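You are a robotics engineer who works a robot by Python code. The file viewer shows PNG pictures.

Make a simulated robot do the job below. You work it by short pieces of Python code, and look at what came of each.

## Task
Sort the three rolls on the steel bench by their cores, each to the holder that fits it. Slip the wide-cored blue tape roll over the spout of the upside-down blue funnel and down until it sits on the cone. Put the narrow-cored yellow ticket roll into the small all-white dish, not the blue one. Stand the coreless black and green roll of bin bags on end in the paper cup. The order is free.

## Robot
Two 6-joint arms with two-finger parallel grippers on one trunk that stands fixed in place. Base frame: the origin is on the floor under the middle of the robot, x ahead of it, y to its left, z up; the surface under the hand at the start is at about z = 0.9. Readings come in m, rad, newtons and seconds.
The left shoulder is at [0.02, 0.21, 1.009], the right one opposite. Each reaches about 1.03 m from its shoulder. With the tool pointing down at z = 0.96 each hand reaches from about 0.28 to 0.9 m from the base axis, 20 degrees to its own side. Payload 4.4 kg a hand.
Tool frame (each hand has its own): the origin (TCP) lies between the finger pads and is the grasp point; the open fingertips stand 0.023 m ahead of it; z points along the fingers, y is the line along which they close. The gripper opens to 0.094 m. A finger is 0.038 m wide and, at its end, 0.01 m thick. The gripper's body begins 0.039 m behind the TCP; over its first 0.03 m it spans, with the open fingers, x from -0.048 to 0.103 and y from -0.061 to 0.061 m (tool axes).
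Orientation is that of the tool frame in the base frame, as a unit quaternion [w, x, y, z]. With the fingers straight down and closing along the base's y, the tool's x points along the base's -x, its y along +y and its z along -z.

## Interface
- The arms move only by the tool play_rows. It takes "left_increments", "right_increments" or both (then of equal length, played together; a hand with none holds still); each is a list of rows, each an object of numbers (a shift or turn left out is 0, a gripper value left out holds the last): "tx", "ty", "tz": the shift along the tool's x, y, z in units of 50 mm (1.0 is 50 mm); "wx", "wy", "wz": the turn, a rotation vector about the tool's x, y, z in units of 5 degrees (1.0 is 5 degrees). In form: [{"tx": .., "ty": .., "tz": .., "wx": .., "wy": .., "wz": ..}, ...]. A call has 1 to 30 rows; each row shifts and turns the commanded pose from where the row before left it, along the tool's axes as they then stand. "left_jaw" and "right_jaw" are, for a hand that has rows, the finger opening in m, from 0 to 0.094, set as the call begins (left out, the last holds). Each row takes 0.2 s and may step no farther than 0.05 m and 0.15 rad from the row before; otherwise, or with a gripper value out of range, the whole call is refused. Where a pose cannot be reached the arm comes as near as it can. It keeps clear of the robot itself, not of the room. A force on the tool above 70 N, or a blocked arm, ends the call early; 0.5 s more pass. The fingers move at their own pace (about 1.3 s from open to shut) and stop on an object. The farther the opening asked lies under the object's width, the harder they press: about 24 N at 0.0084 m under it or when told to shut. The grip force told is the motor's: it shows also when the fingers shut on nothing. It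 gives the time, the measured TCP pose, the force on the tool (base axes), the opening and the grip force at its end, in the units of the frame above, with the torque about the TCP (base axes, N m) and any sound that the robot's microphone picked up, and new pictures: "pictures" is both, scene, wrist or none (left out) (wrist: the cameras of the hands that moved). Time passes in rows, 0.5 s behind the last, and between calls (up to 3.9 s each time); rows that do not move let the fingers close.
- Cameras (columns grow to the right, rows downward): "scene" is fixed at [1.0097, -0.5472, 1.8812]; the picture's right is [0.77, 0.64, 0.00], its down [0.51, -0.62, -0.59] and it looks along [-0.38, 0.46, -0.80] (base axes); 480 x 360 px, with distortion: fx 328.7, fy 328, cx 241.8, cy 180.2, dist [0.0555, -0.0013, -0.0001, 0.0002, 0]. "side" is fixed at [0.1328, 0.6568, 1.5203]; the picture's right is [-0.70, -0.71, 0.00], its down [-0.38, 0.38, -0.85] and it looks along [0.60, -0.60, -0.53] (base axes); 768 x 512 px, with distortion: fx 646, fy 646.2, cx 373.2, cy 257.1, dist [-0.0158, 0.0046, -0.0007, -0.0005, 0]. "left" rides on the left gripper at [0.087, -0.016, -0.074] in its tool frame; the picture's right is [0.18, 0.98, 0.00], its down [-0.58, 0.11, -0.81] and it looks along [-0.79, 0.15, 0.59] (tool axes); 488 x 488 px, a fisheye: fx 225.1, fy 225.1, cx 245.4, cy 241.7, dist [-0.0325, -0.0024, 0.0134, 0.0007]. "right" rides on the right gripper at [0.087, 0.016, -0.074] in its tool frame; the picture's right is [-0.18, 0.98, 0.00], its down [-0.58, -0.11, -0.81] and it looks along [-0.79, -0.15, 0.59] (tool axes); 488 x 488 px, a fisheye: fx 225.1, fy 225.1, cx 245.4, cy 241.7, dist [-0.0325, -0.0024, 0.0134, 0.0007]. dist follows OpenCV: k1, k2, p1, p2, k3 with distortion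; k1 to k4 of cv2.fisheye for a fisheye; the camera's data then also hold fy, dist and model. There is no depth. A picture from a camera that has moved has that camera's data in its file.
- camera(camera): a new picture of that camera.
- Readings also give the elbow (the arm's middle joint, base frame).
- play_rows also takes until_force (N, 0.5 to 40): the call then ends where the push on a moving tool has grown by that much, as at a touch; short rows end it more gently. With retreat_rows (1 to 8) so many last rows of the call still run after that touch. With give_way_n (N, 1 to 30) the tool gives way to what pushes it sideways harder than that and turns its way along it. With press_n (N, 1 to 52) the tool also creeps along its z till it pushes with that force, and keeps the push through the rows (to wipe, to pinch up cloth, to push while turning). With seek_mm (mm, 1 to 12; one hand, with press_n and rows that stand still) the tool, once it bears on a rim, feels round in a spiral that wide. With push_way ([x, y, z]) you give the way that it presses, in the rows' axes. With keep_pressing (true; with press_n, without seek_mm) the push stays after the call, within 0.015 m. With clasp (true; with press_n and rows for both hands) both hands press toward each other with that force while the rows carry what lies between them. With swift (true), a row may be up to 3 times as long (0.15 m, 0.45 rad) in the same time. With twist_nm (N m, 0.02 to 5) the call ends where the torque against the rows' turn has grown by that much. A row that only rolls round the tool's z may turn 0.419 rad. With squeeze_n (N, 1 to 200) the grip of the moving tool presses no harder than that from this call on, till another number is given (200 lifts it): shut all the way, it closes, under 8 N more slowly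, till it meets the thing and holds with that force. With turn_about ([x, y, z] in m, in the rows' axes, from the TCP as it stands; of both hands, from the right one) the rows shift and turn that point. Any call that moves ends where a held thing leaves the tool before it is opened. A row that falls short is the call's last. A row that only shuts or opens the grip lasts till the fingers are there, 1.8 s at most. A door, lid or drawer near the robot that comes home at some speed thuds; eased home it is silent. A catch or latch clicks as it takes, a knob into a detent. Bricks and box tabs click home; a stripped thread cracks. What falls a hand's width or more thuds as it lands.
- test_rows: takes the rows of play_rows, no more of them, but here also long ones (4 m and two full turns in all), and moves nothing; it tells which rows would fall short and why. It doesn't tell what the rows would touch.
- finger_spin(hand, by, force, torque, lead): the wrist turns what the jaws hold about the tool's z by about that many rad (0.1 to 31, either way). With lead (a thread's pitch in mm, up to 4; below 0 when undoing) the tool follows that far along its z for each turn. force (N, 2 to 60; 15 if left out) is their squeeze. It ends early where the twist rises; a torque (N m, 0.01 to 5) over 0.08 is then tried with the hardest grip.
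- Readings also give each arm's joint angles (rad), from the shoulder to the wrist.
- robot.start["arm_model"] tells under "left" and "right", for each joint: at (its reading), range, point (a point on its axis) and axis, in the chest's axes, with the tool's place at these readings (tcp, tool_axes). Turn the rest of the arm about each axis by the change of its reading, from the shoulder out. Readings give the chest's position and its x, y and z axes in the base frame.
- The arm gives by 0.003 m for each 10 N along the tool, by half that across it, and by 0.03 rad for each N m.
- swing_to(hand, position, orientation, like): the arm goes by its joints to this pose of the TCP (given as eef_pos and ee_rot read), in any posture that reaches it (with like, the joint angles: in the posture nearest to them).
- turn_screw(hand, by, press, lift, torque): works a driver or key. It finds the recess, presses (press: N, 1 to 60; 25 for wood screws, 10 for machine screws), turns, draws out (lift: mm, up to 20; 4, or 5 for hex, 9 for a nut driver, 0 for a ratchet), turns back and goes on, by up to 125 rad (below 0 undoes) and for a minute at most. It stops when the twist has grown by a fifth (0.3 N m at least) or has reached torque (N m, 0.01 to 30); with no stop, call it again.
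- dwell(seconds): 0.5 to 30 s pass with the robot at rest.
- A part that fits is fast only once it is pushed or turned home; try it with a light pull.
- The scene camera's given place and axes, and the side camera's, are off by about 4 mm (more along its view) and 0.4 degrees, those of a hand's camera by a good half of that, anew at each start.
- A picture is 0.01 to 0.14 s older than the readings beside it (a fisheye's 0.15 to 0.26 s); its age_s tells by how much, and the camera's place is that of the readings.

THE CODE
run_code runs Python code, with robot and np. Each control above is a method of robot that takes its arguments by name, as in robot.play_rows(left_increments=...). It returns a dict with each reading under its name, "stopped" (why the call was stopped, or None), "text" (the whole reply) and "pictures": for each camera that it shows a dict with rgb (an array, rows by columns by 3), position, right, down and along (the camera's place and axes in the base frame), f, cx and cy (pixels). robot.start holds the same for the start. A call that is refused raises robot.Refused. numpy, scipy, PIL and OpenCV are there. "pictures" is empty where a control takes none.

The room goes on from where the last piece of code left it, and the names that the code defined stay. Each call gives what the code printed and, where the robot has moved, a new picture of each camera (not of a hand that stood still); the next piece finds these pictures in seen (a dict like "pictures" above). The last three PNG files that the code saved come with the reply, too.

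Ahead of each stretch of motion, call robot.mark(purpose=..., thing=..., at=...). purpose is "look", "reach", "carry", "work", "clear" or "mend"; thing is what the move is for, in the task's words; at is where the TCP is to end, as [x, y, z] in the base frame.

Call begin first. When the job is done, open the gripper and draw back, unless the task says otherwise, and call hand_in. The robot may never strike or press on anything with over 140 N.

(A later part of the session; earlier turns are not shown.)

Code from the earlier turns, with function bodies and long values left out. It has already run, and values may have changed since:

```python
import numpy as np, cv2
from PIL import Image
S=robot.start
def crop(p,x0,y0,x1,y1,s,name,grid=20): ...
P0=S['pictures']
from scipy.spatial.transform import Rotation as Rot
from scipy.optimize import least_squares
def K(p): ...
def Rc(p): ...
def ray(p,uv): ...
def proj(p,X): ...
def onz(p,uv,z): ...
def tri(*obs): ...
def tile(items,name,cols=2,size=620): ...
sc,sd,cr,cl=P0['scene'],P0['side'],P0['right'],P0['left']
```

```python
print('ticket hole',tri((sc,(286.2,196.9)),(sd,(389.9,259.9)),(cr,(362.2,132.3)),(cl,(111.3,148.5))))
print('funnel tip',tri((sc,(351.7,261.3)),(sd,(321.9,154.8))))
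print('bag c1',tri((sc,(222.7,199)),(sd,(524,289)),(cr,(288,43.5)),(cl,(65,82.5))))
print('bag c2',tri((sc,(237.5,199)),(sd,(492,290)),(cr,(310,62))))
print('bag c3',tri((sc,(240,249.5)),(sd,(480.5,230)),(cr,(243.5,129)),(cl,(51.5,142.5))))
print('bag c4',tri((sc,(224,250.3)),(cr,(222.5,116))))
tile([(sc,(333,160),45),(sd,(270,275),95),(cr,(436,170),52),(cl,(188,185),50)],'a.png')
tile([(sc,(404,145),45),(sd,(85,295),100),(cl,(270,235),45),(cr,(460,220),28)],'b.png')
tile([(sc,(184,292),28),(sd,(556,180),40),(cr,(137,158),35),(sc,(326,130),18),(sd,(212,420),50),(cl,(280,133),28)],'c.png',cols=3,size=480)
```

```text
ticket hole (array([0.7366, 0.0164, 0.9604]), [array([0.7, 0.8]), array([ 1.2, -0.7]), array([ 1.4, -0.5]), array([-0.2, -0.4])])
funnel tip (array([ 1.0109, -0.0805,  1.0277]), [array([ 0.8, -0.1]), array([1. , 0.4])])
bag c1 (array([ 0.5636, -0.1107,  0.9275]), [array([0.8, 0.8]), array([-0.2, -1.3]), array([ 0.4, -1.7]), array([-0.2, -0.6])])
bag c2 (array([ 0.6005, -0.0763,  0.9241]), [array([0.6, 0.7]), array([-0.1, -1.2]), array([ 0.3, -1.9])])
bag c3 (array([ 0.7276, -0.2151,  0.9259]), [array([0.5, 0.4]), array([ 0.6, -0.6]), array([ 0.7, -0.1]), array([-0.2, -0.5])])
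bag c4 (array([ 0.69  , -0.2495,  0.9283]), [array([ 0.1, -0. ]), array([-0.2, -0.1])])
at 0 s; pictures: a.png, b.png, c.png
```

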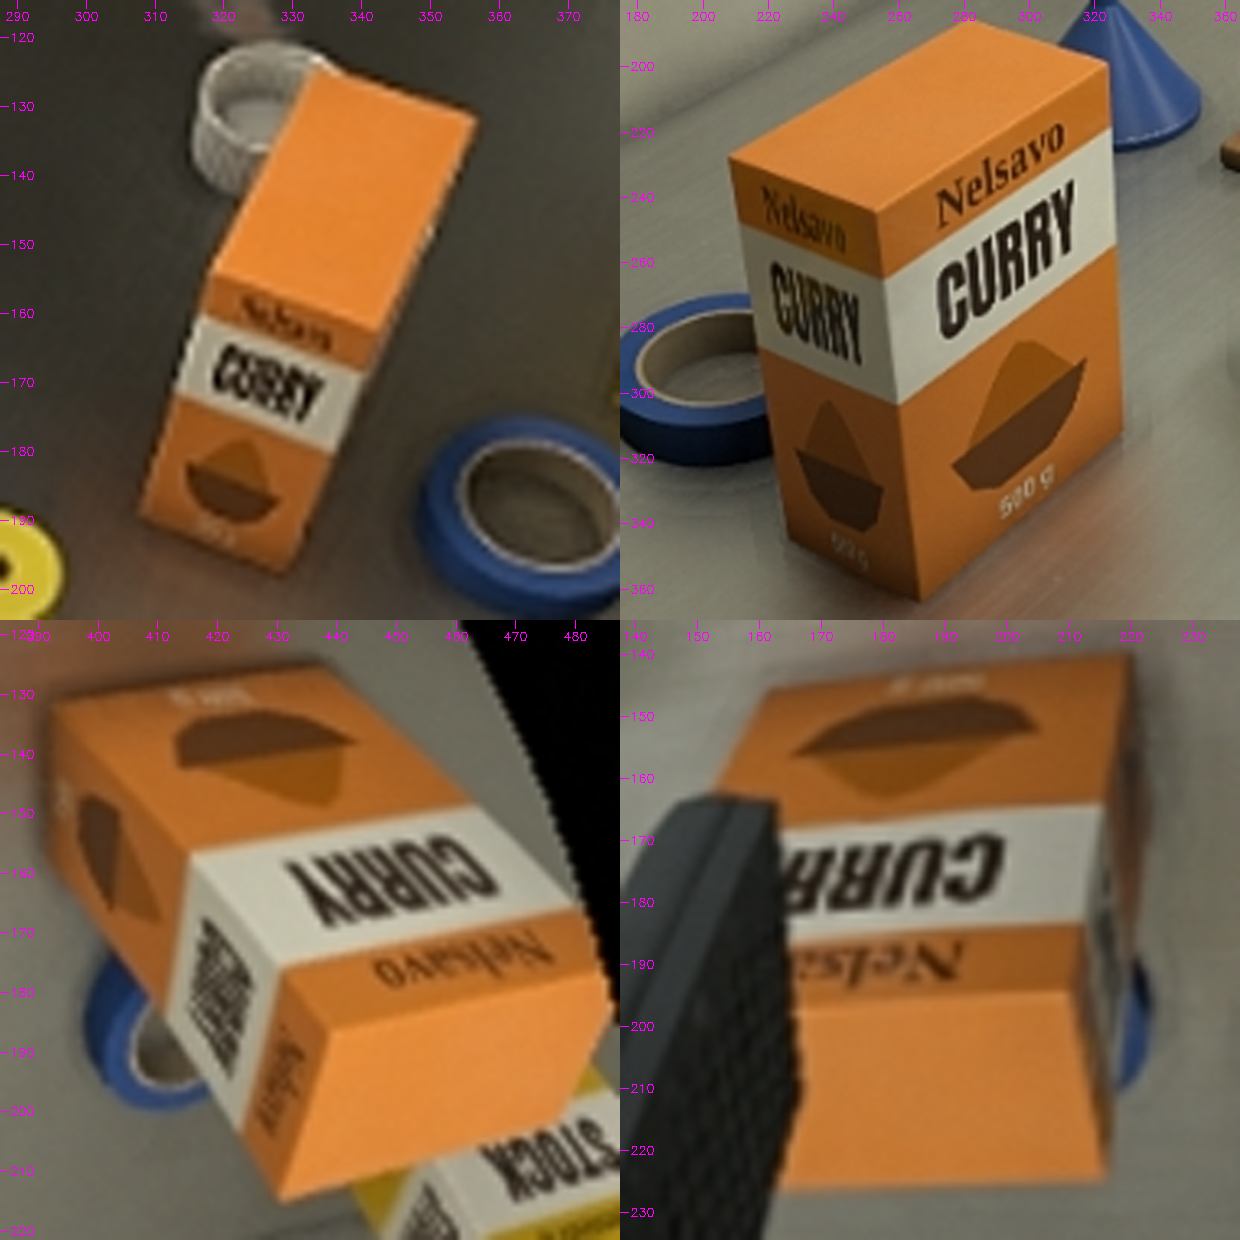

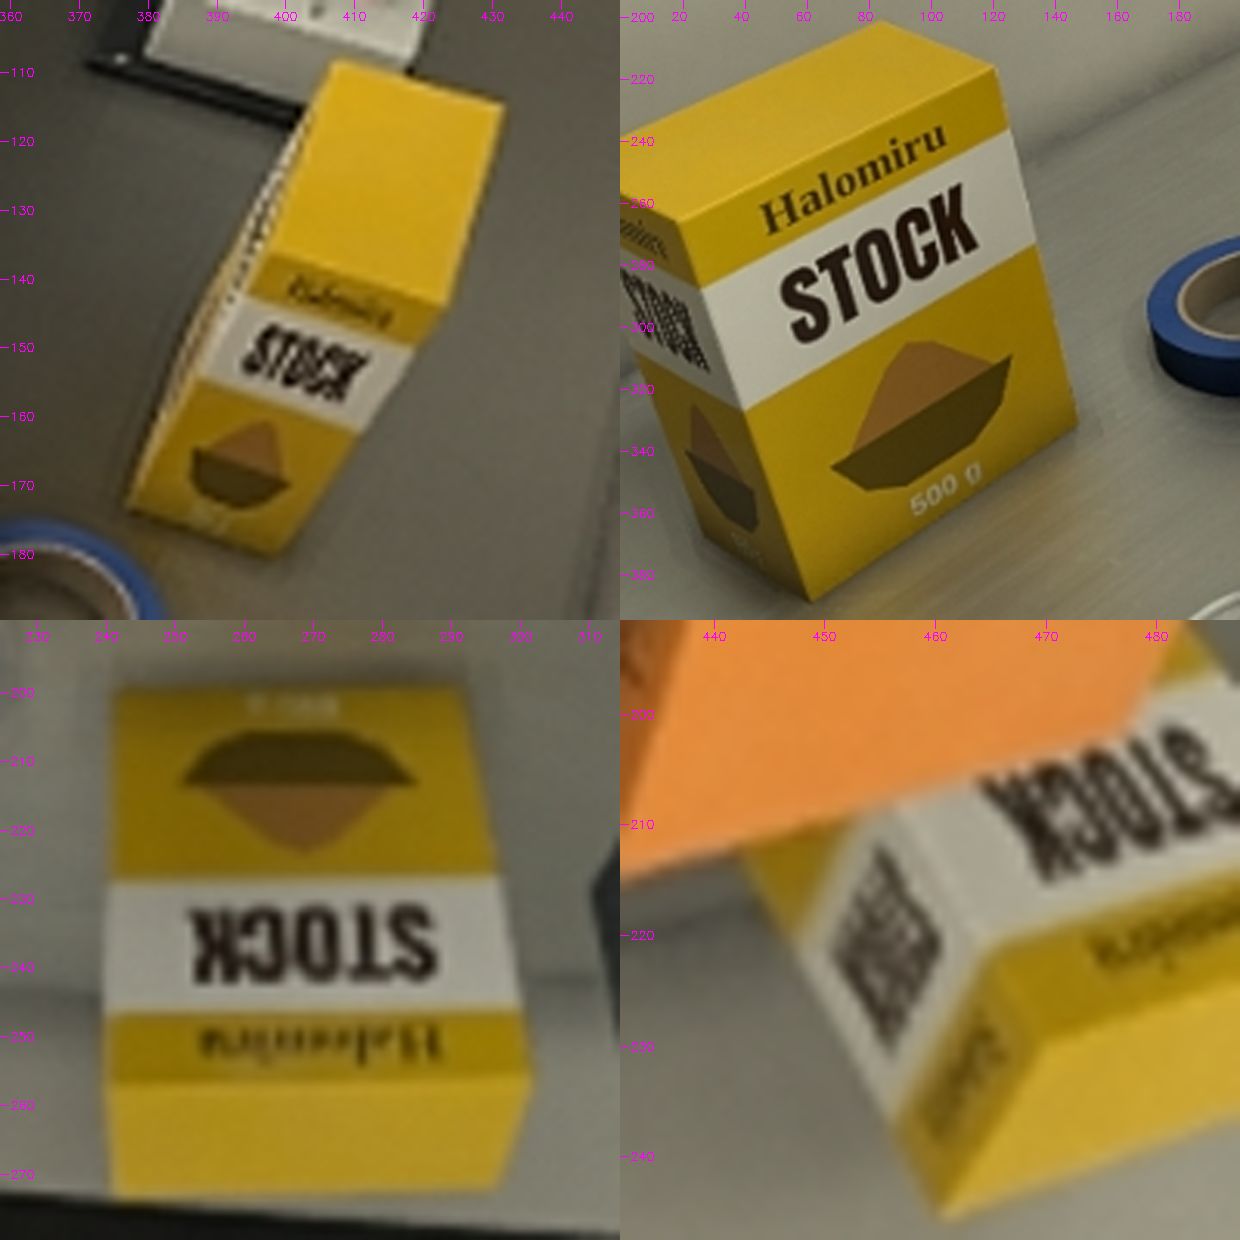

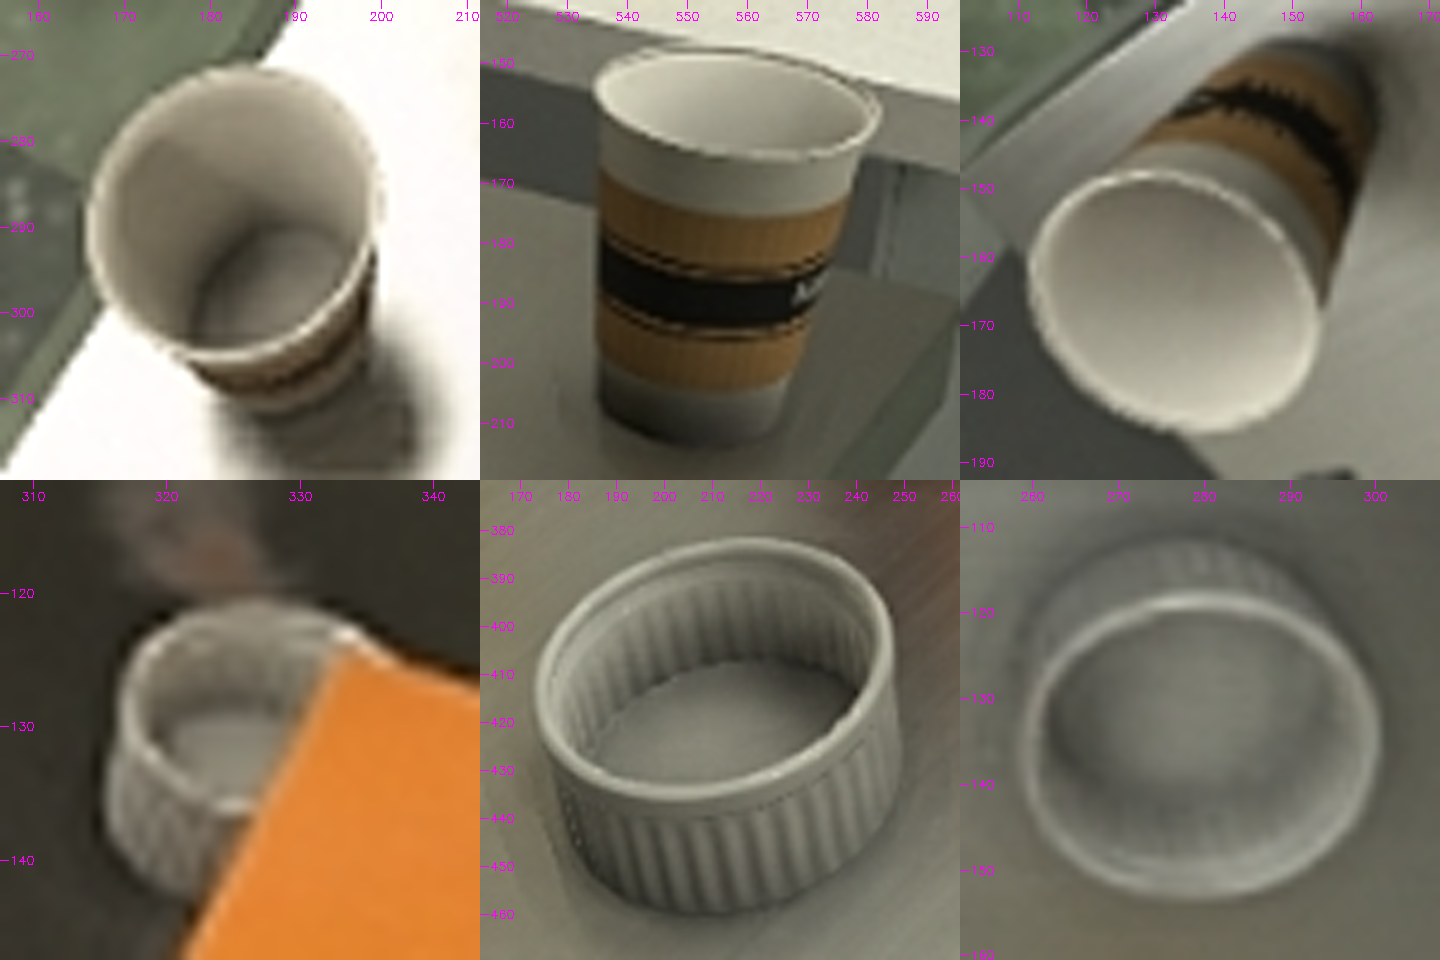

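```python
VIEWS={'sc':('scene',sc),'sd':('side',sd),'cr':('right',cr),'cl':('left',cl)}
PTS={
'tick':{'sc':(286.2,196.9),'sd':(389.9,259.9),'cr':(362.2,132.3),'cl':(111.3,148.5)},
'ftip':{'sc':(351.7,261.3),'sd':(321.9,154.8)},
'b1':{'sc':(222.7,199),'sd':(524,289),'cr':(288,43.5),'cl':(65,82.5)},
'b2':{'sc':(237.5,199),'cr':(310,62)},
'b3':{'sc':(240,249.5),'sd':(480.5,230),'cr':(243.5,129),'cl':(51.5,142.5)},
'b4':{'sc':(224,250.3),'cr':(222.5,116)},
'cTmp':{'sc':(333.5,124.4),'sd':(253.3,244.2),'cl':(210.1,194.3)},
'cTpp':{'sc':(356.7,131.8),'sd':(207.6,227.9),'cl':(216.2,224.8)},
'cTpm':{'sc':(342.8,163.0),'sd':(281.1,185.3),'cr':(430.8,215.3)},
'cTmm':{'sc':(318.6,153.3),'sd':(324.1,198.8),'cr':(439.0,186.4)},
'cBmm':{'sc':(307.7,189.1),'sd':(328.6,311.9),'cr':(391.9,131.3),'cl':(161.4,145.8)},
'cBmp':{'sd':(266.7,364.0),'cr':(437.2,124.4),'cl':(219.8,140.1)},
'sTmp':{'sc':(407.0,108.1),'sd':(17.9,265.5),'cl':(301.9,256.0)},
'sTpp':{'sc':(431.8,114.6),'cl':(296.6,271.9)},
'sTpm':{'sc':(423.2,143.9),'sd':(83.4,200.6),'cl':(240.8,273.2),'cr':(460.9,245.9)},
'sTmm':{'sc':(397.8,135.6),'sd':(120.8,216.1),'cl':(239.6,257.0),'cr':(469.4,230.2)},
'sBmm':{'sc':(376.6,173.2),'sd':(147.2,331.6),'cl':(240.8,199.4)},
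'sBmp':{'sd':(61.1,388.7),'cl':(291.7,199.1)},
}
def T(pts,x0,y0,s,ox=0,oy=0): return [((x-ox)/s+x0-0.5,(y-oy)/s+y0-0.5) for x,y in pts]
CIR={
'cup':dict(init=[0.72,-0.43,1.0,0.04],obs={
  'sc':T([(88,235),(245,65),(383,190),(215,361),(130,122),(340,300),(110,305),(335,95)],156,264,480/56),
  'sd':T([(594,88),(882,113),(700,47),(775,160),(650,133),(820,66)],516,140,6,480,0),
  'cr':T([(1028,265),(1140,170),(1320,330),(1205,435),(1080,378),(1260,218)],102,123,480/70,960,0)}),
'dish':dict(init=[0.65,0.35,0.95,0.04],obs={
  'sc':T([(118,715),(255,601),(160,630),(150,775),(225,812)],308,112,480/36,0,480),
  'sd':T([(535,692),(745,537),(894,640),(680,800),(600,590),(830,745),(850,565),(580,770)],162,370,4.8,480,480),
  'cl':T([(1020,750),(1200,590),(1383,738),(1195,899),(1075,637),(1330,632),(1325,855),(1070,860)],252,105,480/56,960,480)}),
'tapeO':dict(init=[0.9,0.15,0.93,0.05],obs={
  'sc':T([(290,128),(527,312),(112,265),(345,453),(450,185),(175,385)],341,165,12.4),
  'sd':T([(688,298),(900,409),(970,130),(790,180),(750,380)],160,251,620/90,620,0)}),
'tapeI':dict(init=[0.9,0.15,0.93,0.04],obs={
  'sc':T([(290,177),(464,312),(174,265),(345,403),(415,220),(220,355)],341,165,12.4),
  'sd':T([(763,288),(900,363),(970,168),(830,205),(810,345)],160,251,620/90,620,0)}),
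'tickT':dict(init=[0.736,0.016,0.96,0.028],obs={
  'sc':T([(160,248),(310,119),(484,265),(330,390)],266,181,15.5),
  'sd':T([(748,172),(935,72),(1125,172),(935,277)],355,241,620/70,620,0),
  'cr':T([(203,1000),(390,824),(540,970),(355,1155)],329,99,620/56,0,620),
  'cl':T([(744,980),(870,850),(1043,1020),(915,1152)],90,118,12.4,620,620)}),
'funB':dict(init=[1.01,-0.08,0.91,0.055],obs={
  'sc':T([(90,915),(270,731),(527,975),(345,1158),(150,1050),(140,790),(480,1100)],314,249,620/56,0,620),
  'sd':T([(1124,1080),(1080,1140),(960,1172)],280,145,620/90,620,620)}),
}
CAMS=['scene','side','right','left']
def corr(p,c):
    R=Rc(p); R2=Rot.from_rotvec(c[3:]).as_matrix()@R
    q=dict(p); q['position']=p['position']+c[:3]@R; q['right'],q['down'],q['along']=R2
    return q
def circ(c,n=180):
    a=np.linspace(0,2*np.pi,n,endpoint=False); return np.c_[c[0]+c[3]*np.cos(a),c[1]+c[3]*np.sin(a),np.full(n,c[2])]
def cres(q,c,uv):
    uv=np.array(uv); X=np.atleast_2d(onz(q,uv,c[2])); d=X[:,:2]-c[:2]; a=np.arctan2(d[:,1],d[:,0])
    f=lambda a: np.atleast_2d(proj(q,np.c_[c[0]+c[3]*np.cos(a),c[1]+c[3]*np.sin(a),np.full(len(a),c[2])]))
    p0=f(a); t=f(a+0.01)-f(a-0.01); t/=np.linalg.norm(t,axis=1)[:,None]
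    e=uv-p0; return e[:,0]*t[:,1]-e[:,1]*t[:,0]
def BA(verbose=True,extra=None):
    global CORR,SOL
    pk=list(PTS); ck=list(CIR)
    x0=np.r_[np.zeros(24),np.concatenate([tri(*[(VIEWS[v][1],uv) for v,uv in PTS[k].items()])[0] for k in pk]),np.concatenate([CIR[k]['init'] for k in ck])]
    def un(x):
        C={c:x[6*i:6*i+6] for i,c in enumerate(CAMS)}
        s={k:x[24+3*i:27+3*i] for i,k in enumerate(pk)}; o=24+3*len(pk)
        s.update({k:x[o+4*i:o+4*i+4] for i,k in enumerate(ck)}); return C,s
    def f(x):
        C,s=un(x); Q={v:corr(p,C[c]) for v,(c,p) in VIEWS.items()}; r=[]
        for c in CAMS:
            k=1 if c in('scene','side') else 0.6
            r+=list(C[c][:3]/(np.array([.0025,.0025,.004])*k))+list(C[c][3:]/(np.radians(0.3)*k))
        for k in pk:
            for v,uv in PTS[k].items(): r+=list((proj(Q[v],s[k])-uv)/0.45)
        for k in ck:
            for v,uv in CIR[k]['obs'].items(): r+=list(cres(Q[v],s[k],uv)/0.5)
        z=[s[k][2] for k in('cBmm','cBmp','sBmm','sBmp')]; r+=list((z-np.mean(z))/0.0005)
        for b in 'cs':
            z=[s[b+'T'+k][2] for k in('mm','mp','pm','pp')]; r+=list((z-np.mean(z))/0.0005)
            r+=list((s[b+'Tmm']-s[b+'Bmm'])[:2]/0.0005)+list((s[b+'Tmp']-s[b+'Bmp'])[:2]/0.0005)
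        r+=list((s['tapeO']-s['tapeI'])[:3]/0.0003)+list((s['tickT'][:3]-s['tick'])/0.0003)+list((s['funB'][:2]-s['ftip'][:2])/0.0005)
        if extra: r+=list(extra(s,C,Q))
        return np.array(r)
    o=least_squares(f,x0,loss='soft_l1',f_scale=1.5,x_scale=0.01)
    CORR,SOL=un(o.x)
    if verbose:
        print('rms',np.sqrt(np.mean(o.fun**2)))
        for c in CAMS: print(c,(CORR[c][:3]*1000).round(1),np.degrees(CORR[c][3:]).round(2))
        for k,v in SOL.items(): print(k,v.round(4))
BA()
def fix(name,p): return corr(p,CORR[name])
```

```text
rms 0.5514815957554228
scene [ 0.3  0.7 -2.2] [ 0.15 -0.16 -0.17]
side [-1.4  1.1  4.4] [-0.01 -0.09  0.11]
right [ 0.2  0.8 -3.8] [ 0.06 -0.1   0.13]
left [-0.2 -1.   0. ] [ 0.02 -0.06 -0.1 ]
tick [0.7377 0.0173 0.9583]
ftip [ 1.015  -0.0822  1.0247]
b1 [ 0.564  -0.1105  0.9249]
b2 [ 0.6023 -0.0758  0.9232]
b3 [ 0.7291 -0.2159  0.9228]
b4 [ 0.6918 -0.2498  0.9222]
cTmp [0.7319 0.2735 1.0985]
cTpp [0.8085 0.2911 1.0985]
cTpm [0.8403 0.1452 1.0988]
cTmm [0.7628 0.129  1.0987]
cBmm [0.7627 0.1291 0.8997]
cBmp [0.732  0.2735 0.8999]
sTmp [0.8875 0.5022 1.0986]
sTpp [0.9645 0.5196 1.0985]
sTpm [0.9961 0.3734 1.0986]
sTmm [0.919  0.3566 1.0981]
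sBmm [0.9189 0.3569 0.8995]
sBmp [0.8874 0.5021 0.8998]
cup [ 0.7086 -0.4246  1.0125  0.0451]
dish [0.6729 0.3973 0.9459 0.0447]
tapeO [0.9211 0.2495 0.9243 0.0562]
tapeI [0.9211 0.2495 0.9244 0.0393]
tickT [0.7377 0.0173 0.9583 0.0345]
funB [ 1.015  -0.0821  0.9037  0.0575]
at 0 s; pictures: none, as the robot has not moved
```

```python
AM=S['arm_model']; CH=np.array([0,0,1.0093])
def fk(h,q,full=False):
    m=AM[h]; R=np.eye(3); t=np.zeros(3); Ts=[]
    for i in range(7):
        a=np.array(m['axis'][i]); p=np.array(m['point'][i])
        if np.linalg.norm(a)>0:
            Ri=Rot.from_rotvec(a/np.linalg.norm(a)*(q[i]-m['at'][i])).as_matrix()
            t=t+R@(p-Ri@p); R=R@Ri
        Ts.append((R.copy(),t.copy()))
    pos=R@np.array(m['tcp'])+t+CH; Rt=R@np.array(m['tool_axes']).T
    if full: return pos,Rt,[Ts[i][0]@np.array(m['point'][i])+Ts[i][1]+CH for i in range(7)],[Ts[i][0]@np.array(m['axis'][i]) for i in range(7)]
    return pos,Rt
IDX=[0,1,3,4,5,6]
def ik(h,pos,R,q0):
    m=AM[h]; rg=np.array(m['range'])[IDX]
    def f(x):
        q=np.zeros(7); q[IDX]=x; p,Rt=fk(h,q)
        return np.r_[(p-pos),0.2*Rot.from_matrix(Rt@R.T).as_rotvec()]
    x0=np.clip(np.array(q0)[IDX],rg[:,0]+1e-4,rg[:,1]-1e-4)
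    o=least_squares(f,x0,bounds=(rg[:,0],rg[:,1]),xtol=1e-7,ftol=1e-9)
    q=np.zeros(7); q[IDX]=o.x; return q,np.linalg.norm(o.fun)
for h in('left','right'):
    q=np.array(AM[h]['at'])
    for e in(0.035,0.1,0.2,0.3,0.4,0.5,0.6):
        q[3]=e; p,R,J,A=fk(h,q,True); print(h,e,round(np.linalg.norm(J[5]-J[1]),4),end='; ')
    print()
SC,SD,CR,CL=[fix(*VIEWS[v]) for v in('sc','sd','cr','cl')]
# funnel profile from side view: plane through the axis, facing the camera
def onplane(p,uv,P,n):
    d=np.atleast_2d(ray(p,uv)); return (p['position']+d*(((P-p['position'])@n)/(d@n))[:,None]).squeeze()
F=SOL['ftip'].copy(); n=F-SD['position']; n[2]=0; n/=np.linalg.norm(n)
for uv in T([(948,865),(890,868),(1020,945),(1115,1050),(825,948),(935,690),(891,690)],280,145,620/90,620,620):
    X=onplane(SD,uv,F,n); print('funnel',np.hypot(*(X-F)[:2]).round(4),X[2].round(4))
def draw(p,lines,x0,y0,x1,y1,s,name,cols=None):
    c=crop(p,x0,y0,x1,y1,s,'/tmp/t.jpg')
    for i,L in enumerate(lines):
        uv=np.atleast_2d(proj(p,L)); P=((uv-[x0,y0]+0.5)*s).round().astype(np.int32)
        col=cols[i] if cols else [(255,0,0),(0,255,0),(0,255,255),(255,255,0),(255,0,255)][i%5]
        if len(P)==1: cv2.drawMarker(c,tuple(int(a) for a in P[0]),col,0,10,1)
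        else: cv2.polylines(c,[P],False,col,1,cv2.LINE_AA)
    if name: Image.fromarray(c).save(name)
    return c
def boxlines(p,R,lo,hi):
    c=np.array([[x,y,z] for x in(lo[0],hi[0]) for y in(lo[1],hi[1]) for z in(lo[2],hi[2])])
    return (c[[0,1,3,2,0,4,5,7,6,4,5,1,3,7,6,2]])@R.T+p
def q2R(q): return Rot.from_quat([q[1],q[2],q[3],q[0]]).as_matrix()
pl,Rl=np.array(S['left_eef_pos']),q2R(S['left_ee_rot']); pr,Rr=np.array(S['right_eef_pos']),q2R(S['right_ee_rot'])
def griplines(p,R,w=0.094):
    return [boxlines(p,R,(-.019,w/2,-.039),(.019,w/2+.01,.023)),boxlines(p,R,(-.019,-w/2-.01,-.039),(.019,-w/2,.023)),boxlines(p,R,(-.02,-.055,-.055),(.02,.055,-.039)),boxlines(p,R,(-.035,-.05,-.095),(.035,.05,-.055))]
draw(SD,griplines(pl,Rl),220,0,480,200,4.5,'a.png')
p,R,J,A=fk('right',S['right_joint angles'],True)
draw(SC,griplines(pr,Rr)+[np.array([J[1],J[3],J[4],J[5],J[6],p])],20,0,340,200,4,'b.png')
crop(sd,460,0,768,240,3.5,'c.png');
```

```text
left 0.035 0.8427; left 0.1 0.8453; left 0.2 0.8476; left 0.3 0.8478; left 0.4 0.8459; left 0.5 0.842; left 0.6 0.8359; 
right 0.035 0.8427; right 0.1 0.8453; right 0.2 0.8475; right 0.3 0.8477; right 0.4 0.8457; right 0.5 0.8418; right 0.6 0.8357; 
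funnel 0.008 0.9716
funnel 0.0084 0.9713
funnel 0.0276 0.9457
funnel 0.0543 0.9107
funnel 0.0279 0.9469
funnel 0.0063 1.0249
funnel 0.0058 1.0253
at 0 s; pictures: a.png, b.png, c.png
```

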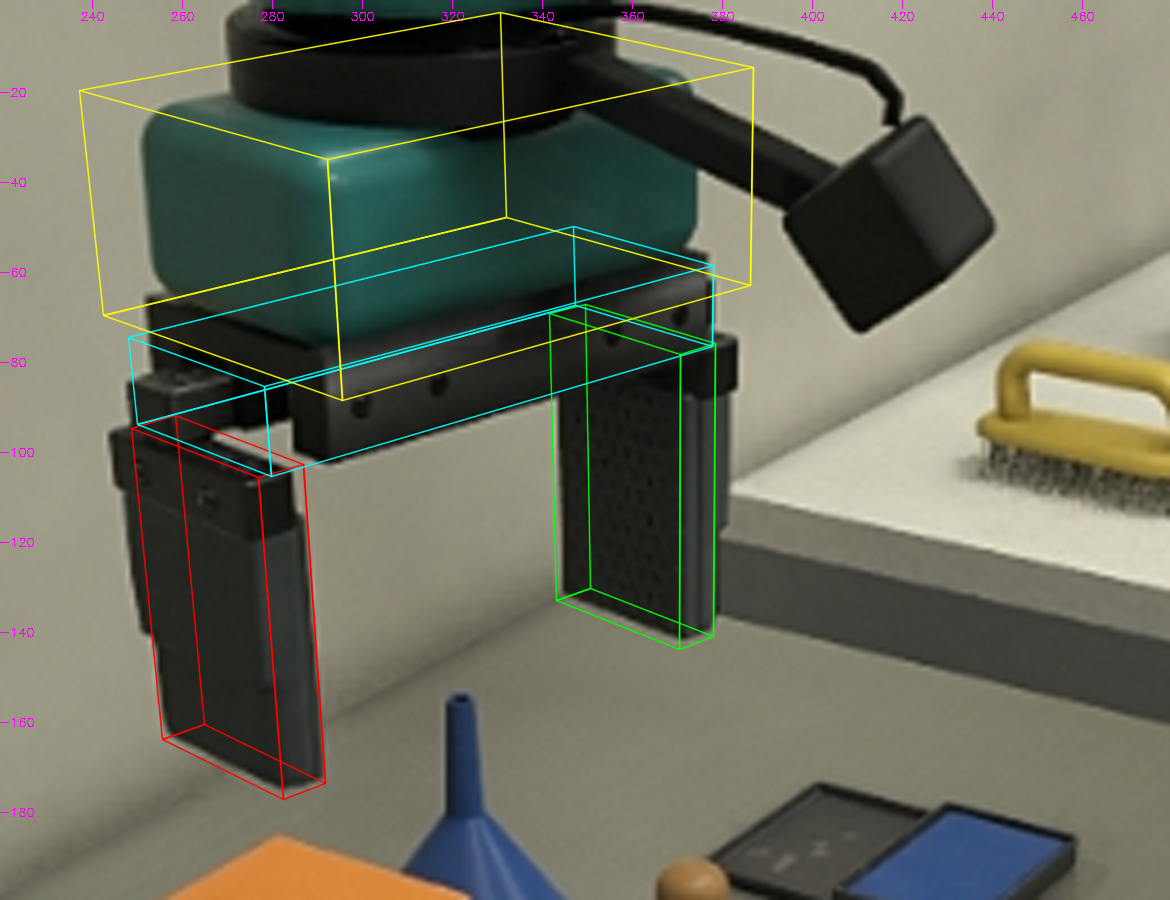

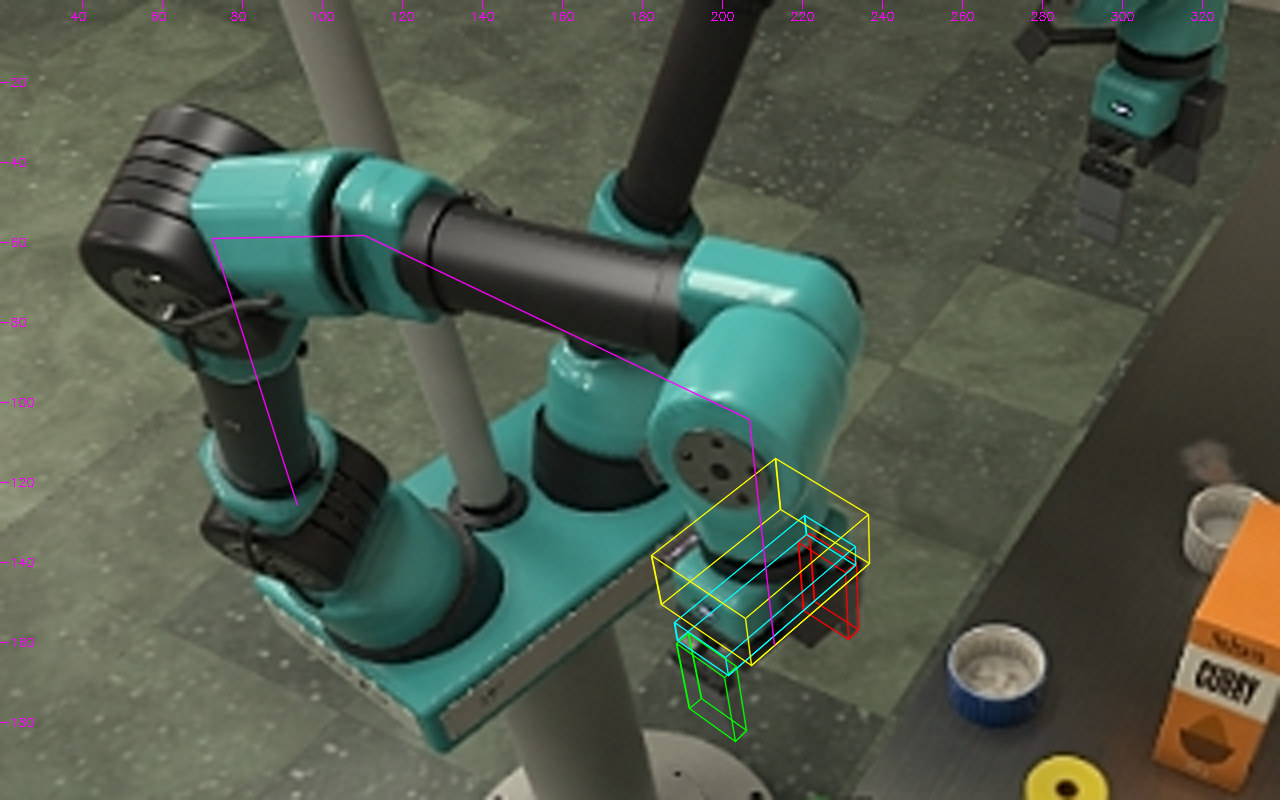

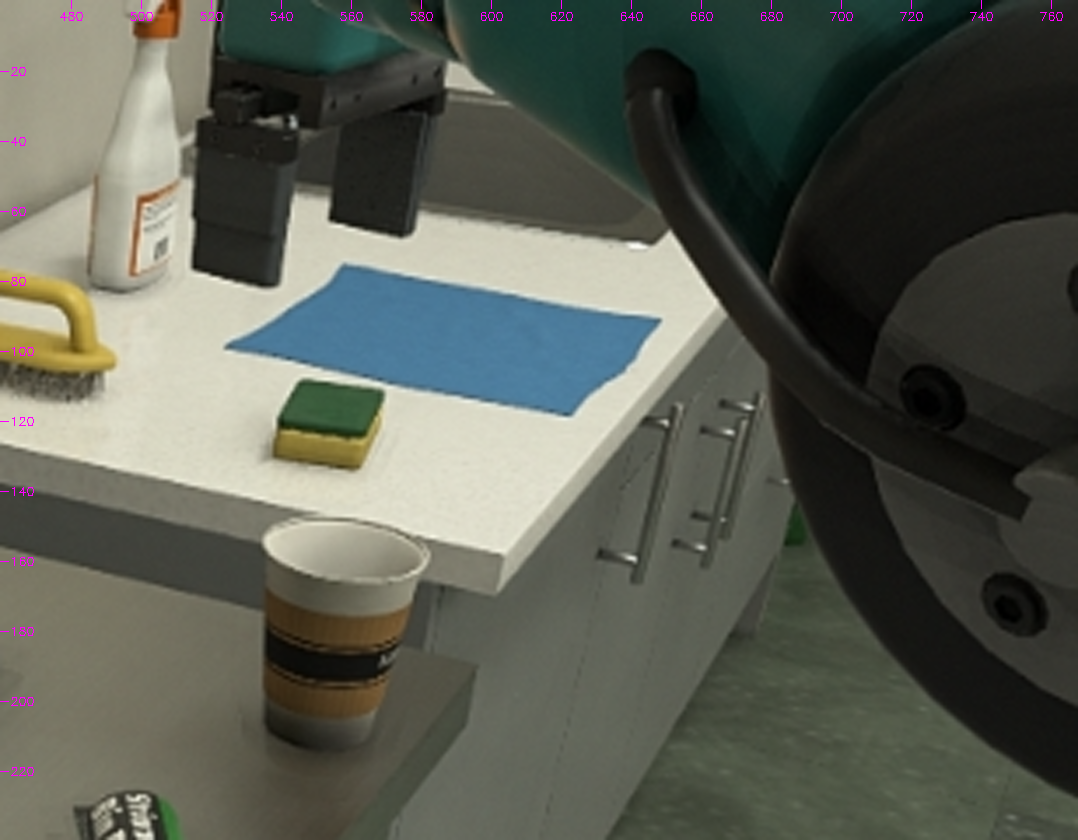

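```python
VW={'sc':SC,'sd':SD,'cr':CR,'cl':CL}
print('stamp top ball',tri((SC,(307.7,253.8)),(SD,(373.5,198.5)),(CR,(301.5,198.8))))
# chevron tips / letters on roll
a=T([(333,105)],197,191,620/70)[0]; b=T([(905,359)],457,215,620/90,620,0)[0]; c=T([(470,848)],213,31,620/110,0,620)[0]
print('chevron',tri((SC,a),(SD,b),(CR,c)))
# dish floor far edge
for z in(0.902,0.904,0.906,0.908,0.91):
    X=onz(SD,T([(740,660),(660,678),(820,672)],162,370,4.8,480,480),z); print(z,np.hypot(*(X[:,:2]-SOL['dish'][:2]).T).round(4))
X=onz(SD,T([(550,692),(745,549),(878,640),(680,786)],162,370,4.8,480,480),0.9459); print('inner rim',np.hypot(*(X[:,:2]-SOL['dish'][:2]).T).round(4))
print('blue dish',tri((SC,(268.6,165.5)),(SD,(417.7,325))))
B0=(SOL['b1']+SOL['b2'])/2; B1=(SOL['b3']+SOL['b4'])/2; ax=(B1-B0); L=np.linalg.norm(ax); ax[2]=0; ax/=np.linalg.norm(ax); print(B0,B1,L,ax)
sdir=np.cross([0,0,1],ax); Bc=(B0+B1)/2
def ring3(c,u,v,ru,rv,n=40):
    a=np.linspace(0,2*np.pi,n); return c+np.outer(np.cos(a)*ru,u)+np.outer(np.sin(a)*rv,v)
Ls=[ring3(np.r_[Bc[:2],0.923]+ax*s,sdir,np.array([0,0,1]),0.025,0.023) for s in(-0.065,0,0.065)]
i1=draw(SD,Ls,465,215,545,305,7,None); i2=draw(CR,Ls,215,40,320,130,7,None)
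Image.fromarray(np.hstack([i1,i2])).save('a.png')
bx=lambda p,R:[boxlines(p,R,(-.048,-.025,-.09),(-.027,.025,-.039)),boxlines(p,R,(-.026,-.046,-.055),(.026,.046,-.039))]
i1=draw(SC,bx(pl,Rl),265,0,345,70,8,None); i2=draw(SC,bx(pr,Rr),175,120,255,190,8,None)
i3=draw(SC,[],265,0,345,70,8,None); i4=draw(SC,[],175,120,255,190,8,None)
Image.fromarray(np.vstack([np.hstack([i1,i2]),np.hstack([i3,i4])])).save('b.png')
```

```text
stamp top ball (array([ 0.9045, -0.1118,  0.9616]), [array([-0.1,  0.3]), array([ 0.3, -0.1]), array([0.5, 0.1])])
chevron (array([ 0.6135, -0.1062,  0.9471]), [array([0.2, 0.3]), array([ 0.3, -0.4]), array([ 0.4, -0.6])])
0.902 [0.0448 0.047  0.042 ]
0.904 [0.0427 0.045  0.0403]
0.906 [0.0406 0.0431 0.0387]
0.908 [0.0386 0.0411 0.0372]
0.91 [0.0365 0.0391 0.0357]
inner rim [0.0406 0.0407 0.0404 0.0411]
blue dish (array([0.6049, 0.098 , 0.9446]), [array([ 0., -0.]), array([0.1, 0. ])])
[ 0.58313006 -0.09314271  0.92407373] [ 0.71044113 -0.23288645  0.92249996] 0.18904735282441099 [ 0.67345819 -0.73922532  0.        ]
at 0 s; pictures: a.png, b.png
```

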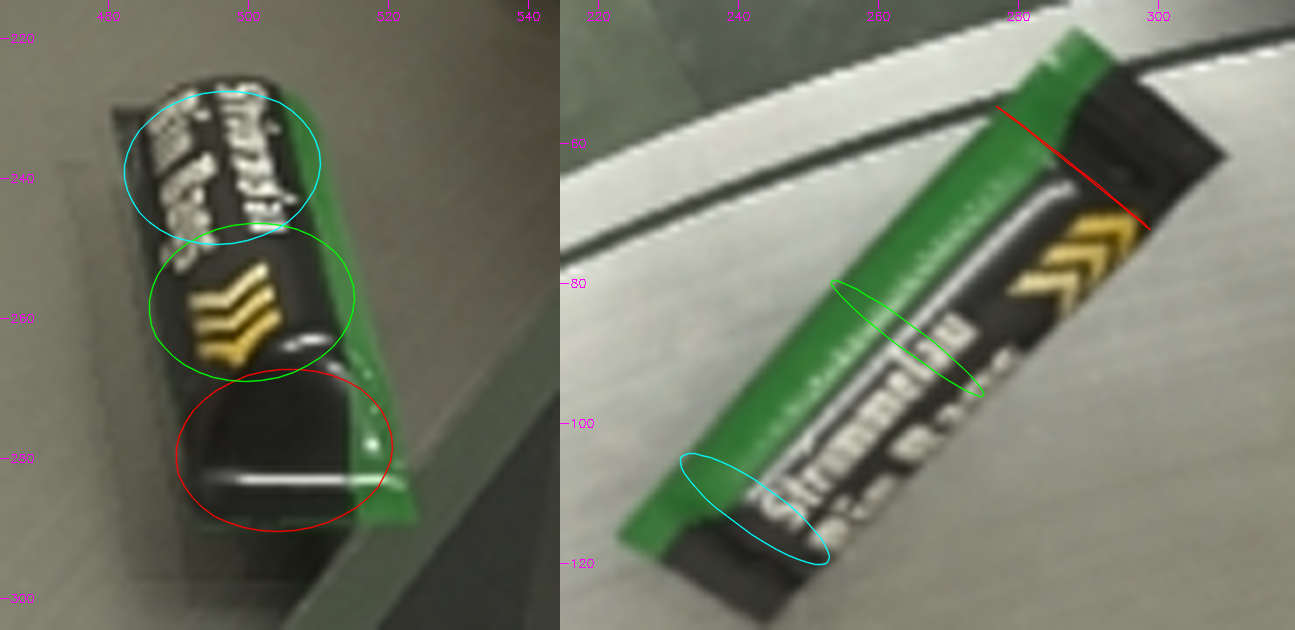

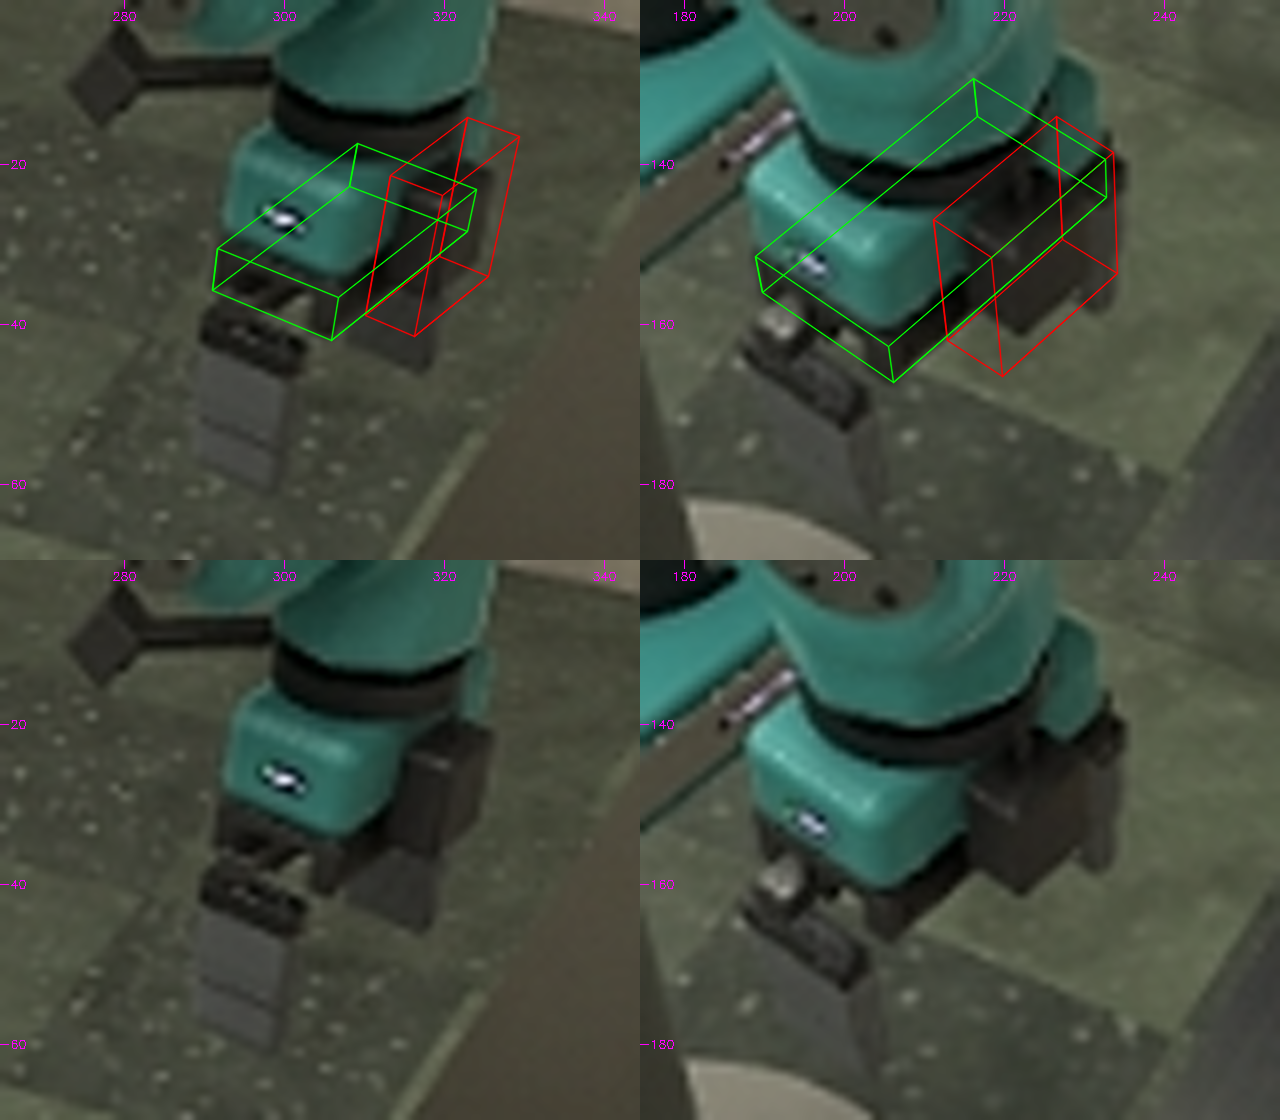

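```python
for (p,R,uvs) in((pr,Rr,[(221.8,161.2),(221.3,152.5),(230,145.5),(229.5,154.5)]),(pl,Rl,[(319,36.5),(319.5,24.5),(325.7,21),(324.5,31.5)])):
    for uv in uvs:
        X=onplane(SC,uv,p+R[:,0]*-0.048,R[:,0]); print(((X-p)@R).round(4),end=' ')
    print()
SH={'left':np.array([0.02,0.2096,1.0093]),'right':np.array([0.02,-0.2096,1.0093])}
Z=np.array([0,0,1.])
def unit(v): v=np.array(v,float); return v/np.linalg.norm(v)
def ringgrasp(C,ztop,yaw,theta,side,d=0.014,delta=0,rin=0.038,rout=0.0562):
    # yaw: heading of the fingers; side=+1: hand on the left wall; camera on top
    th=np.radians(theta); f=np.array([np.cos(yaw),np.sin(yaw),0]); l=np.cross(Z,f)
    z=f*np.sin(th)-Z*np.cos(th); x=f*np.cos(th)+Z*np.sin(th); y=np.cross(z,x); R=np.c_[x,y,z]
    e=0.023*np.sin(th)-0.019*np.cos(th)-d*(np.tan(th)-1/np.tan(th))/2
    c=d*(np.tan(th)+1/np.tan(th))/2; rad=(np.sqrt(rin**2-c**2)+rout)/2
    piv=np.r_[C[:2],ztop]+l*side*rad
    p=piv-f*e+Z*(0.023*np.cos(th)+0.019*np.sin(th)-d)
    Rd=Rot.from_rotvec(f*np.radians(-side*delta)).as_matrix()
    return piv+Rd@(p-piv),Rd@R
def wrist(p,R): return p-R[:,2]*0.177
TAPE=SOL['tapeO'][:3]; FUN=SOL['ftip']
qr=np.array(S['right_joint angles'])
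for side in(1,-1):
  for theta,delta in((55,10),(58,10),(60,0),(60,10),(63,0),(63,8),(66,0)):
    for nm,C,zt in(('tape',TAPE,0.9243),('fun',FUN,0.962)):
        ys=np.radians(np.arange(-60,80,1.)); ds=[np.linalg.norm(wrist(*ringgrasp(C,zt,y,theta,side,delta=delta))-SH['right']) for y in ys]
        y=ys[np.argmin(ds)]; p,R=ringgrasp(C,zt,y,theta,side,delta=delta)
        res=[]
        for q7 in(2.5,-2.5):
            q,e=ik('right',p,R,[0,1.3,0,0.6,-0.3,0.6,q7]); res.append((e,q))
        e,q=min(res,key=lambda a:a[0])
        print(side,theta,delta,nm,'yaw',round(np.degrees(y)),'dist',round(min(ds),4),q.round(2),round(e,4))
```

```text
[-0.048  -0.017  -0.0505] [-0.048  -0.0165 -0.0796] [-0.048   0.0122 -0.0778] [-0.048   0.0093 -0.05  ] 
[-0.048  -0.014  -0.0489] [-0.048  -0.0261 -0.0889] [-0.048   0.008  -0.0843] [-0.048   0.015  -0.0509] 
1 55 10 tape yaw 51 dist 0.85 [-0.54  1.61  0.    0.2  -0.02  0.56  2.59] 0.0042
1 55 10 fun yaw 31 dist 0.844 [-0.23  1.39  0.    0.36 -0.11  0.53  2.64] 0.0
1 58 10 tape yaw 50 dist 0.8459 [-0.37  1.56  0.    0.39 -2.83 -0.42 -0.97] 0.0
1 58 10 fun yaw 30 dist 0.8395 [-0.23  1.35  0.    0.46 -0.09  0.41  2.64] 0.0
1 60 0 tape yaw 43 dist 0.8494 [-0.37  1.61  0.    0.27 -2.84 -0.45 -0.73] 0.0016
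1 60 0 fun yaw 24 dist 0.8428 [-0.22  1.39  0.    0.37 -0.05  0.44  2.8 ] 0.0
1 60 10 tape yaw 49 dist 0.8435 [-0.38  1.52  0.    0.51 -2.7  -0.31 -1.09] 0.0
1 60 10 fun yaw 29 dist 0.8369 [-0.06  1.32  0.    0.59 -2.78 -0.3  -1.02] 0.0
1 63 0 tape yaw 43 dist 0.8457 [-0.38  1.53  0.    0.52 -2.55 -0.26 -1.03] 0.0
1 63 0 fun yaw 23 dist 0.8387 [-0.22  1.36  0.    0.46 -0.05  0.33  2.81] 0.0
1 63 8 tape yaw 47 dist 0.8417 [-0.53  1.56  0.    0.35  0.08  0.35  2.56] 0.0
1 63 8 fun yaw 27 dist 0.8347 [-0.07  1.3   0.    0.72 -2.44 -0.17 -1.31] 0.0
1 66 0 tape yaw 42 dist 0.8429 [-0.45  1.48  0.    0.73 -1.49 -0.09 -2.04] 0.0
1 66 0 fun yaw 23 dist 0.8356 [-0.14  1.28  0.    0.82 -1.49 -0.08 -2.07] 0.0
-1 55 10 tape yaw 3 dist 0.85 [-0.48  1.5   0.    0.6  -1.24  0.47 -1.81] 0.0
-1 55 10 fun yaw -17 dist 0.844 [-0.17  1.3   0.    0.71 -1.32  0.5  -1.75] 0.0
-1 58 10 tape yaw 4 dist 0.8459 [-0.46  1.47  0.    0.69 -1.48  0.42 -1.58] 0.0
-1 58 10 fun yaw -16 dist 0.8395 [-0.08  1.4   0.    0.21  2.39 -0.6   0.68] 0.0
-1 60 0 tape yaw 11 dist 0.8494 [-0.46  1.51  0.    0.63 -1.47  0.4  -1.82] 0.0
-1 60 0 fun yaw -9 dist 0.8428 [-0.14  1.3   0.    0.74 -1.54  0.43 -1.77] 0.0
-1 60 10 tape yaw 5 dist 0.8435 [-0.45  1.47  0.    0.73 -1.63  0.4  -1.45] 0.0
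-1 60 10 fun yaw -15 dist 0.8369 [-0.08  1.37  0.    0.27  2.33 -0.54  0.74] 0.0
-1 63 0 tape yaw 11 dist 0.8457 [-0.44  1.49  0.    0.69 -1.73  0.38 -1.58] 0.0
-1 63 0 fun yaw -8 dist 0.8388 [-0.12  1.29  0.    0.78 -1.75  0.39 -1.58] 0.0
-1 63 8 tape yaw 7 dist 0.8417 [-0.43  1.47  0.    0.74 -1.81  0.38 -1.34] 0.0
-1 63 8 fun yaw -13 dist 0.8347 [-0.09  1.36  0.    0.3   2.25 -0.48  0.77] 0.0
-1 66 0 tape yaw 12 dist 0.8429 [-0.41  1.49  0.    0.71 -1.94  0.36 -1.39] 0.0
-1 66 0 fun yaw -8 dist 0.8355 [-0.1   1.29  0.    0.8  -1.95  0.39 -1.4 ] 0.0
at 0 s; pictures: none, as the robot has not moved
```

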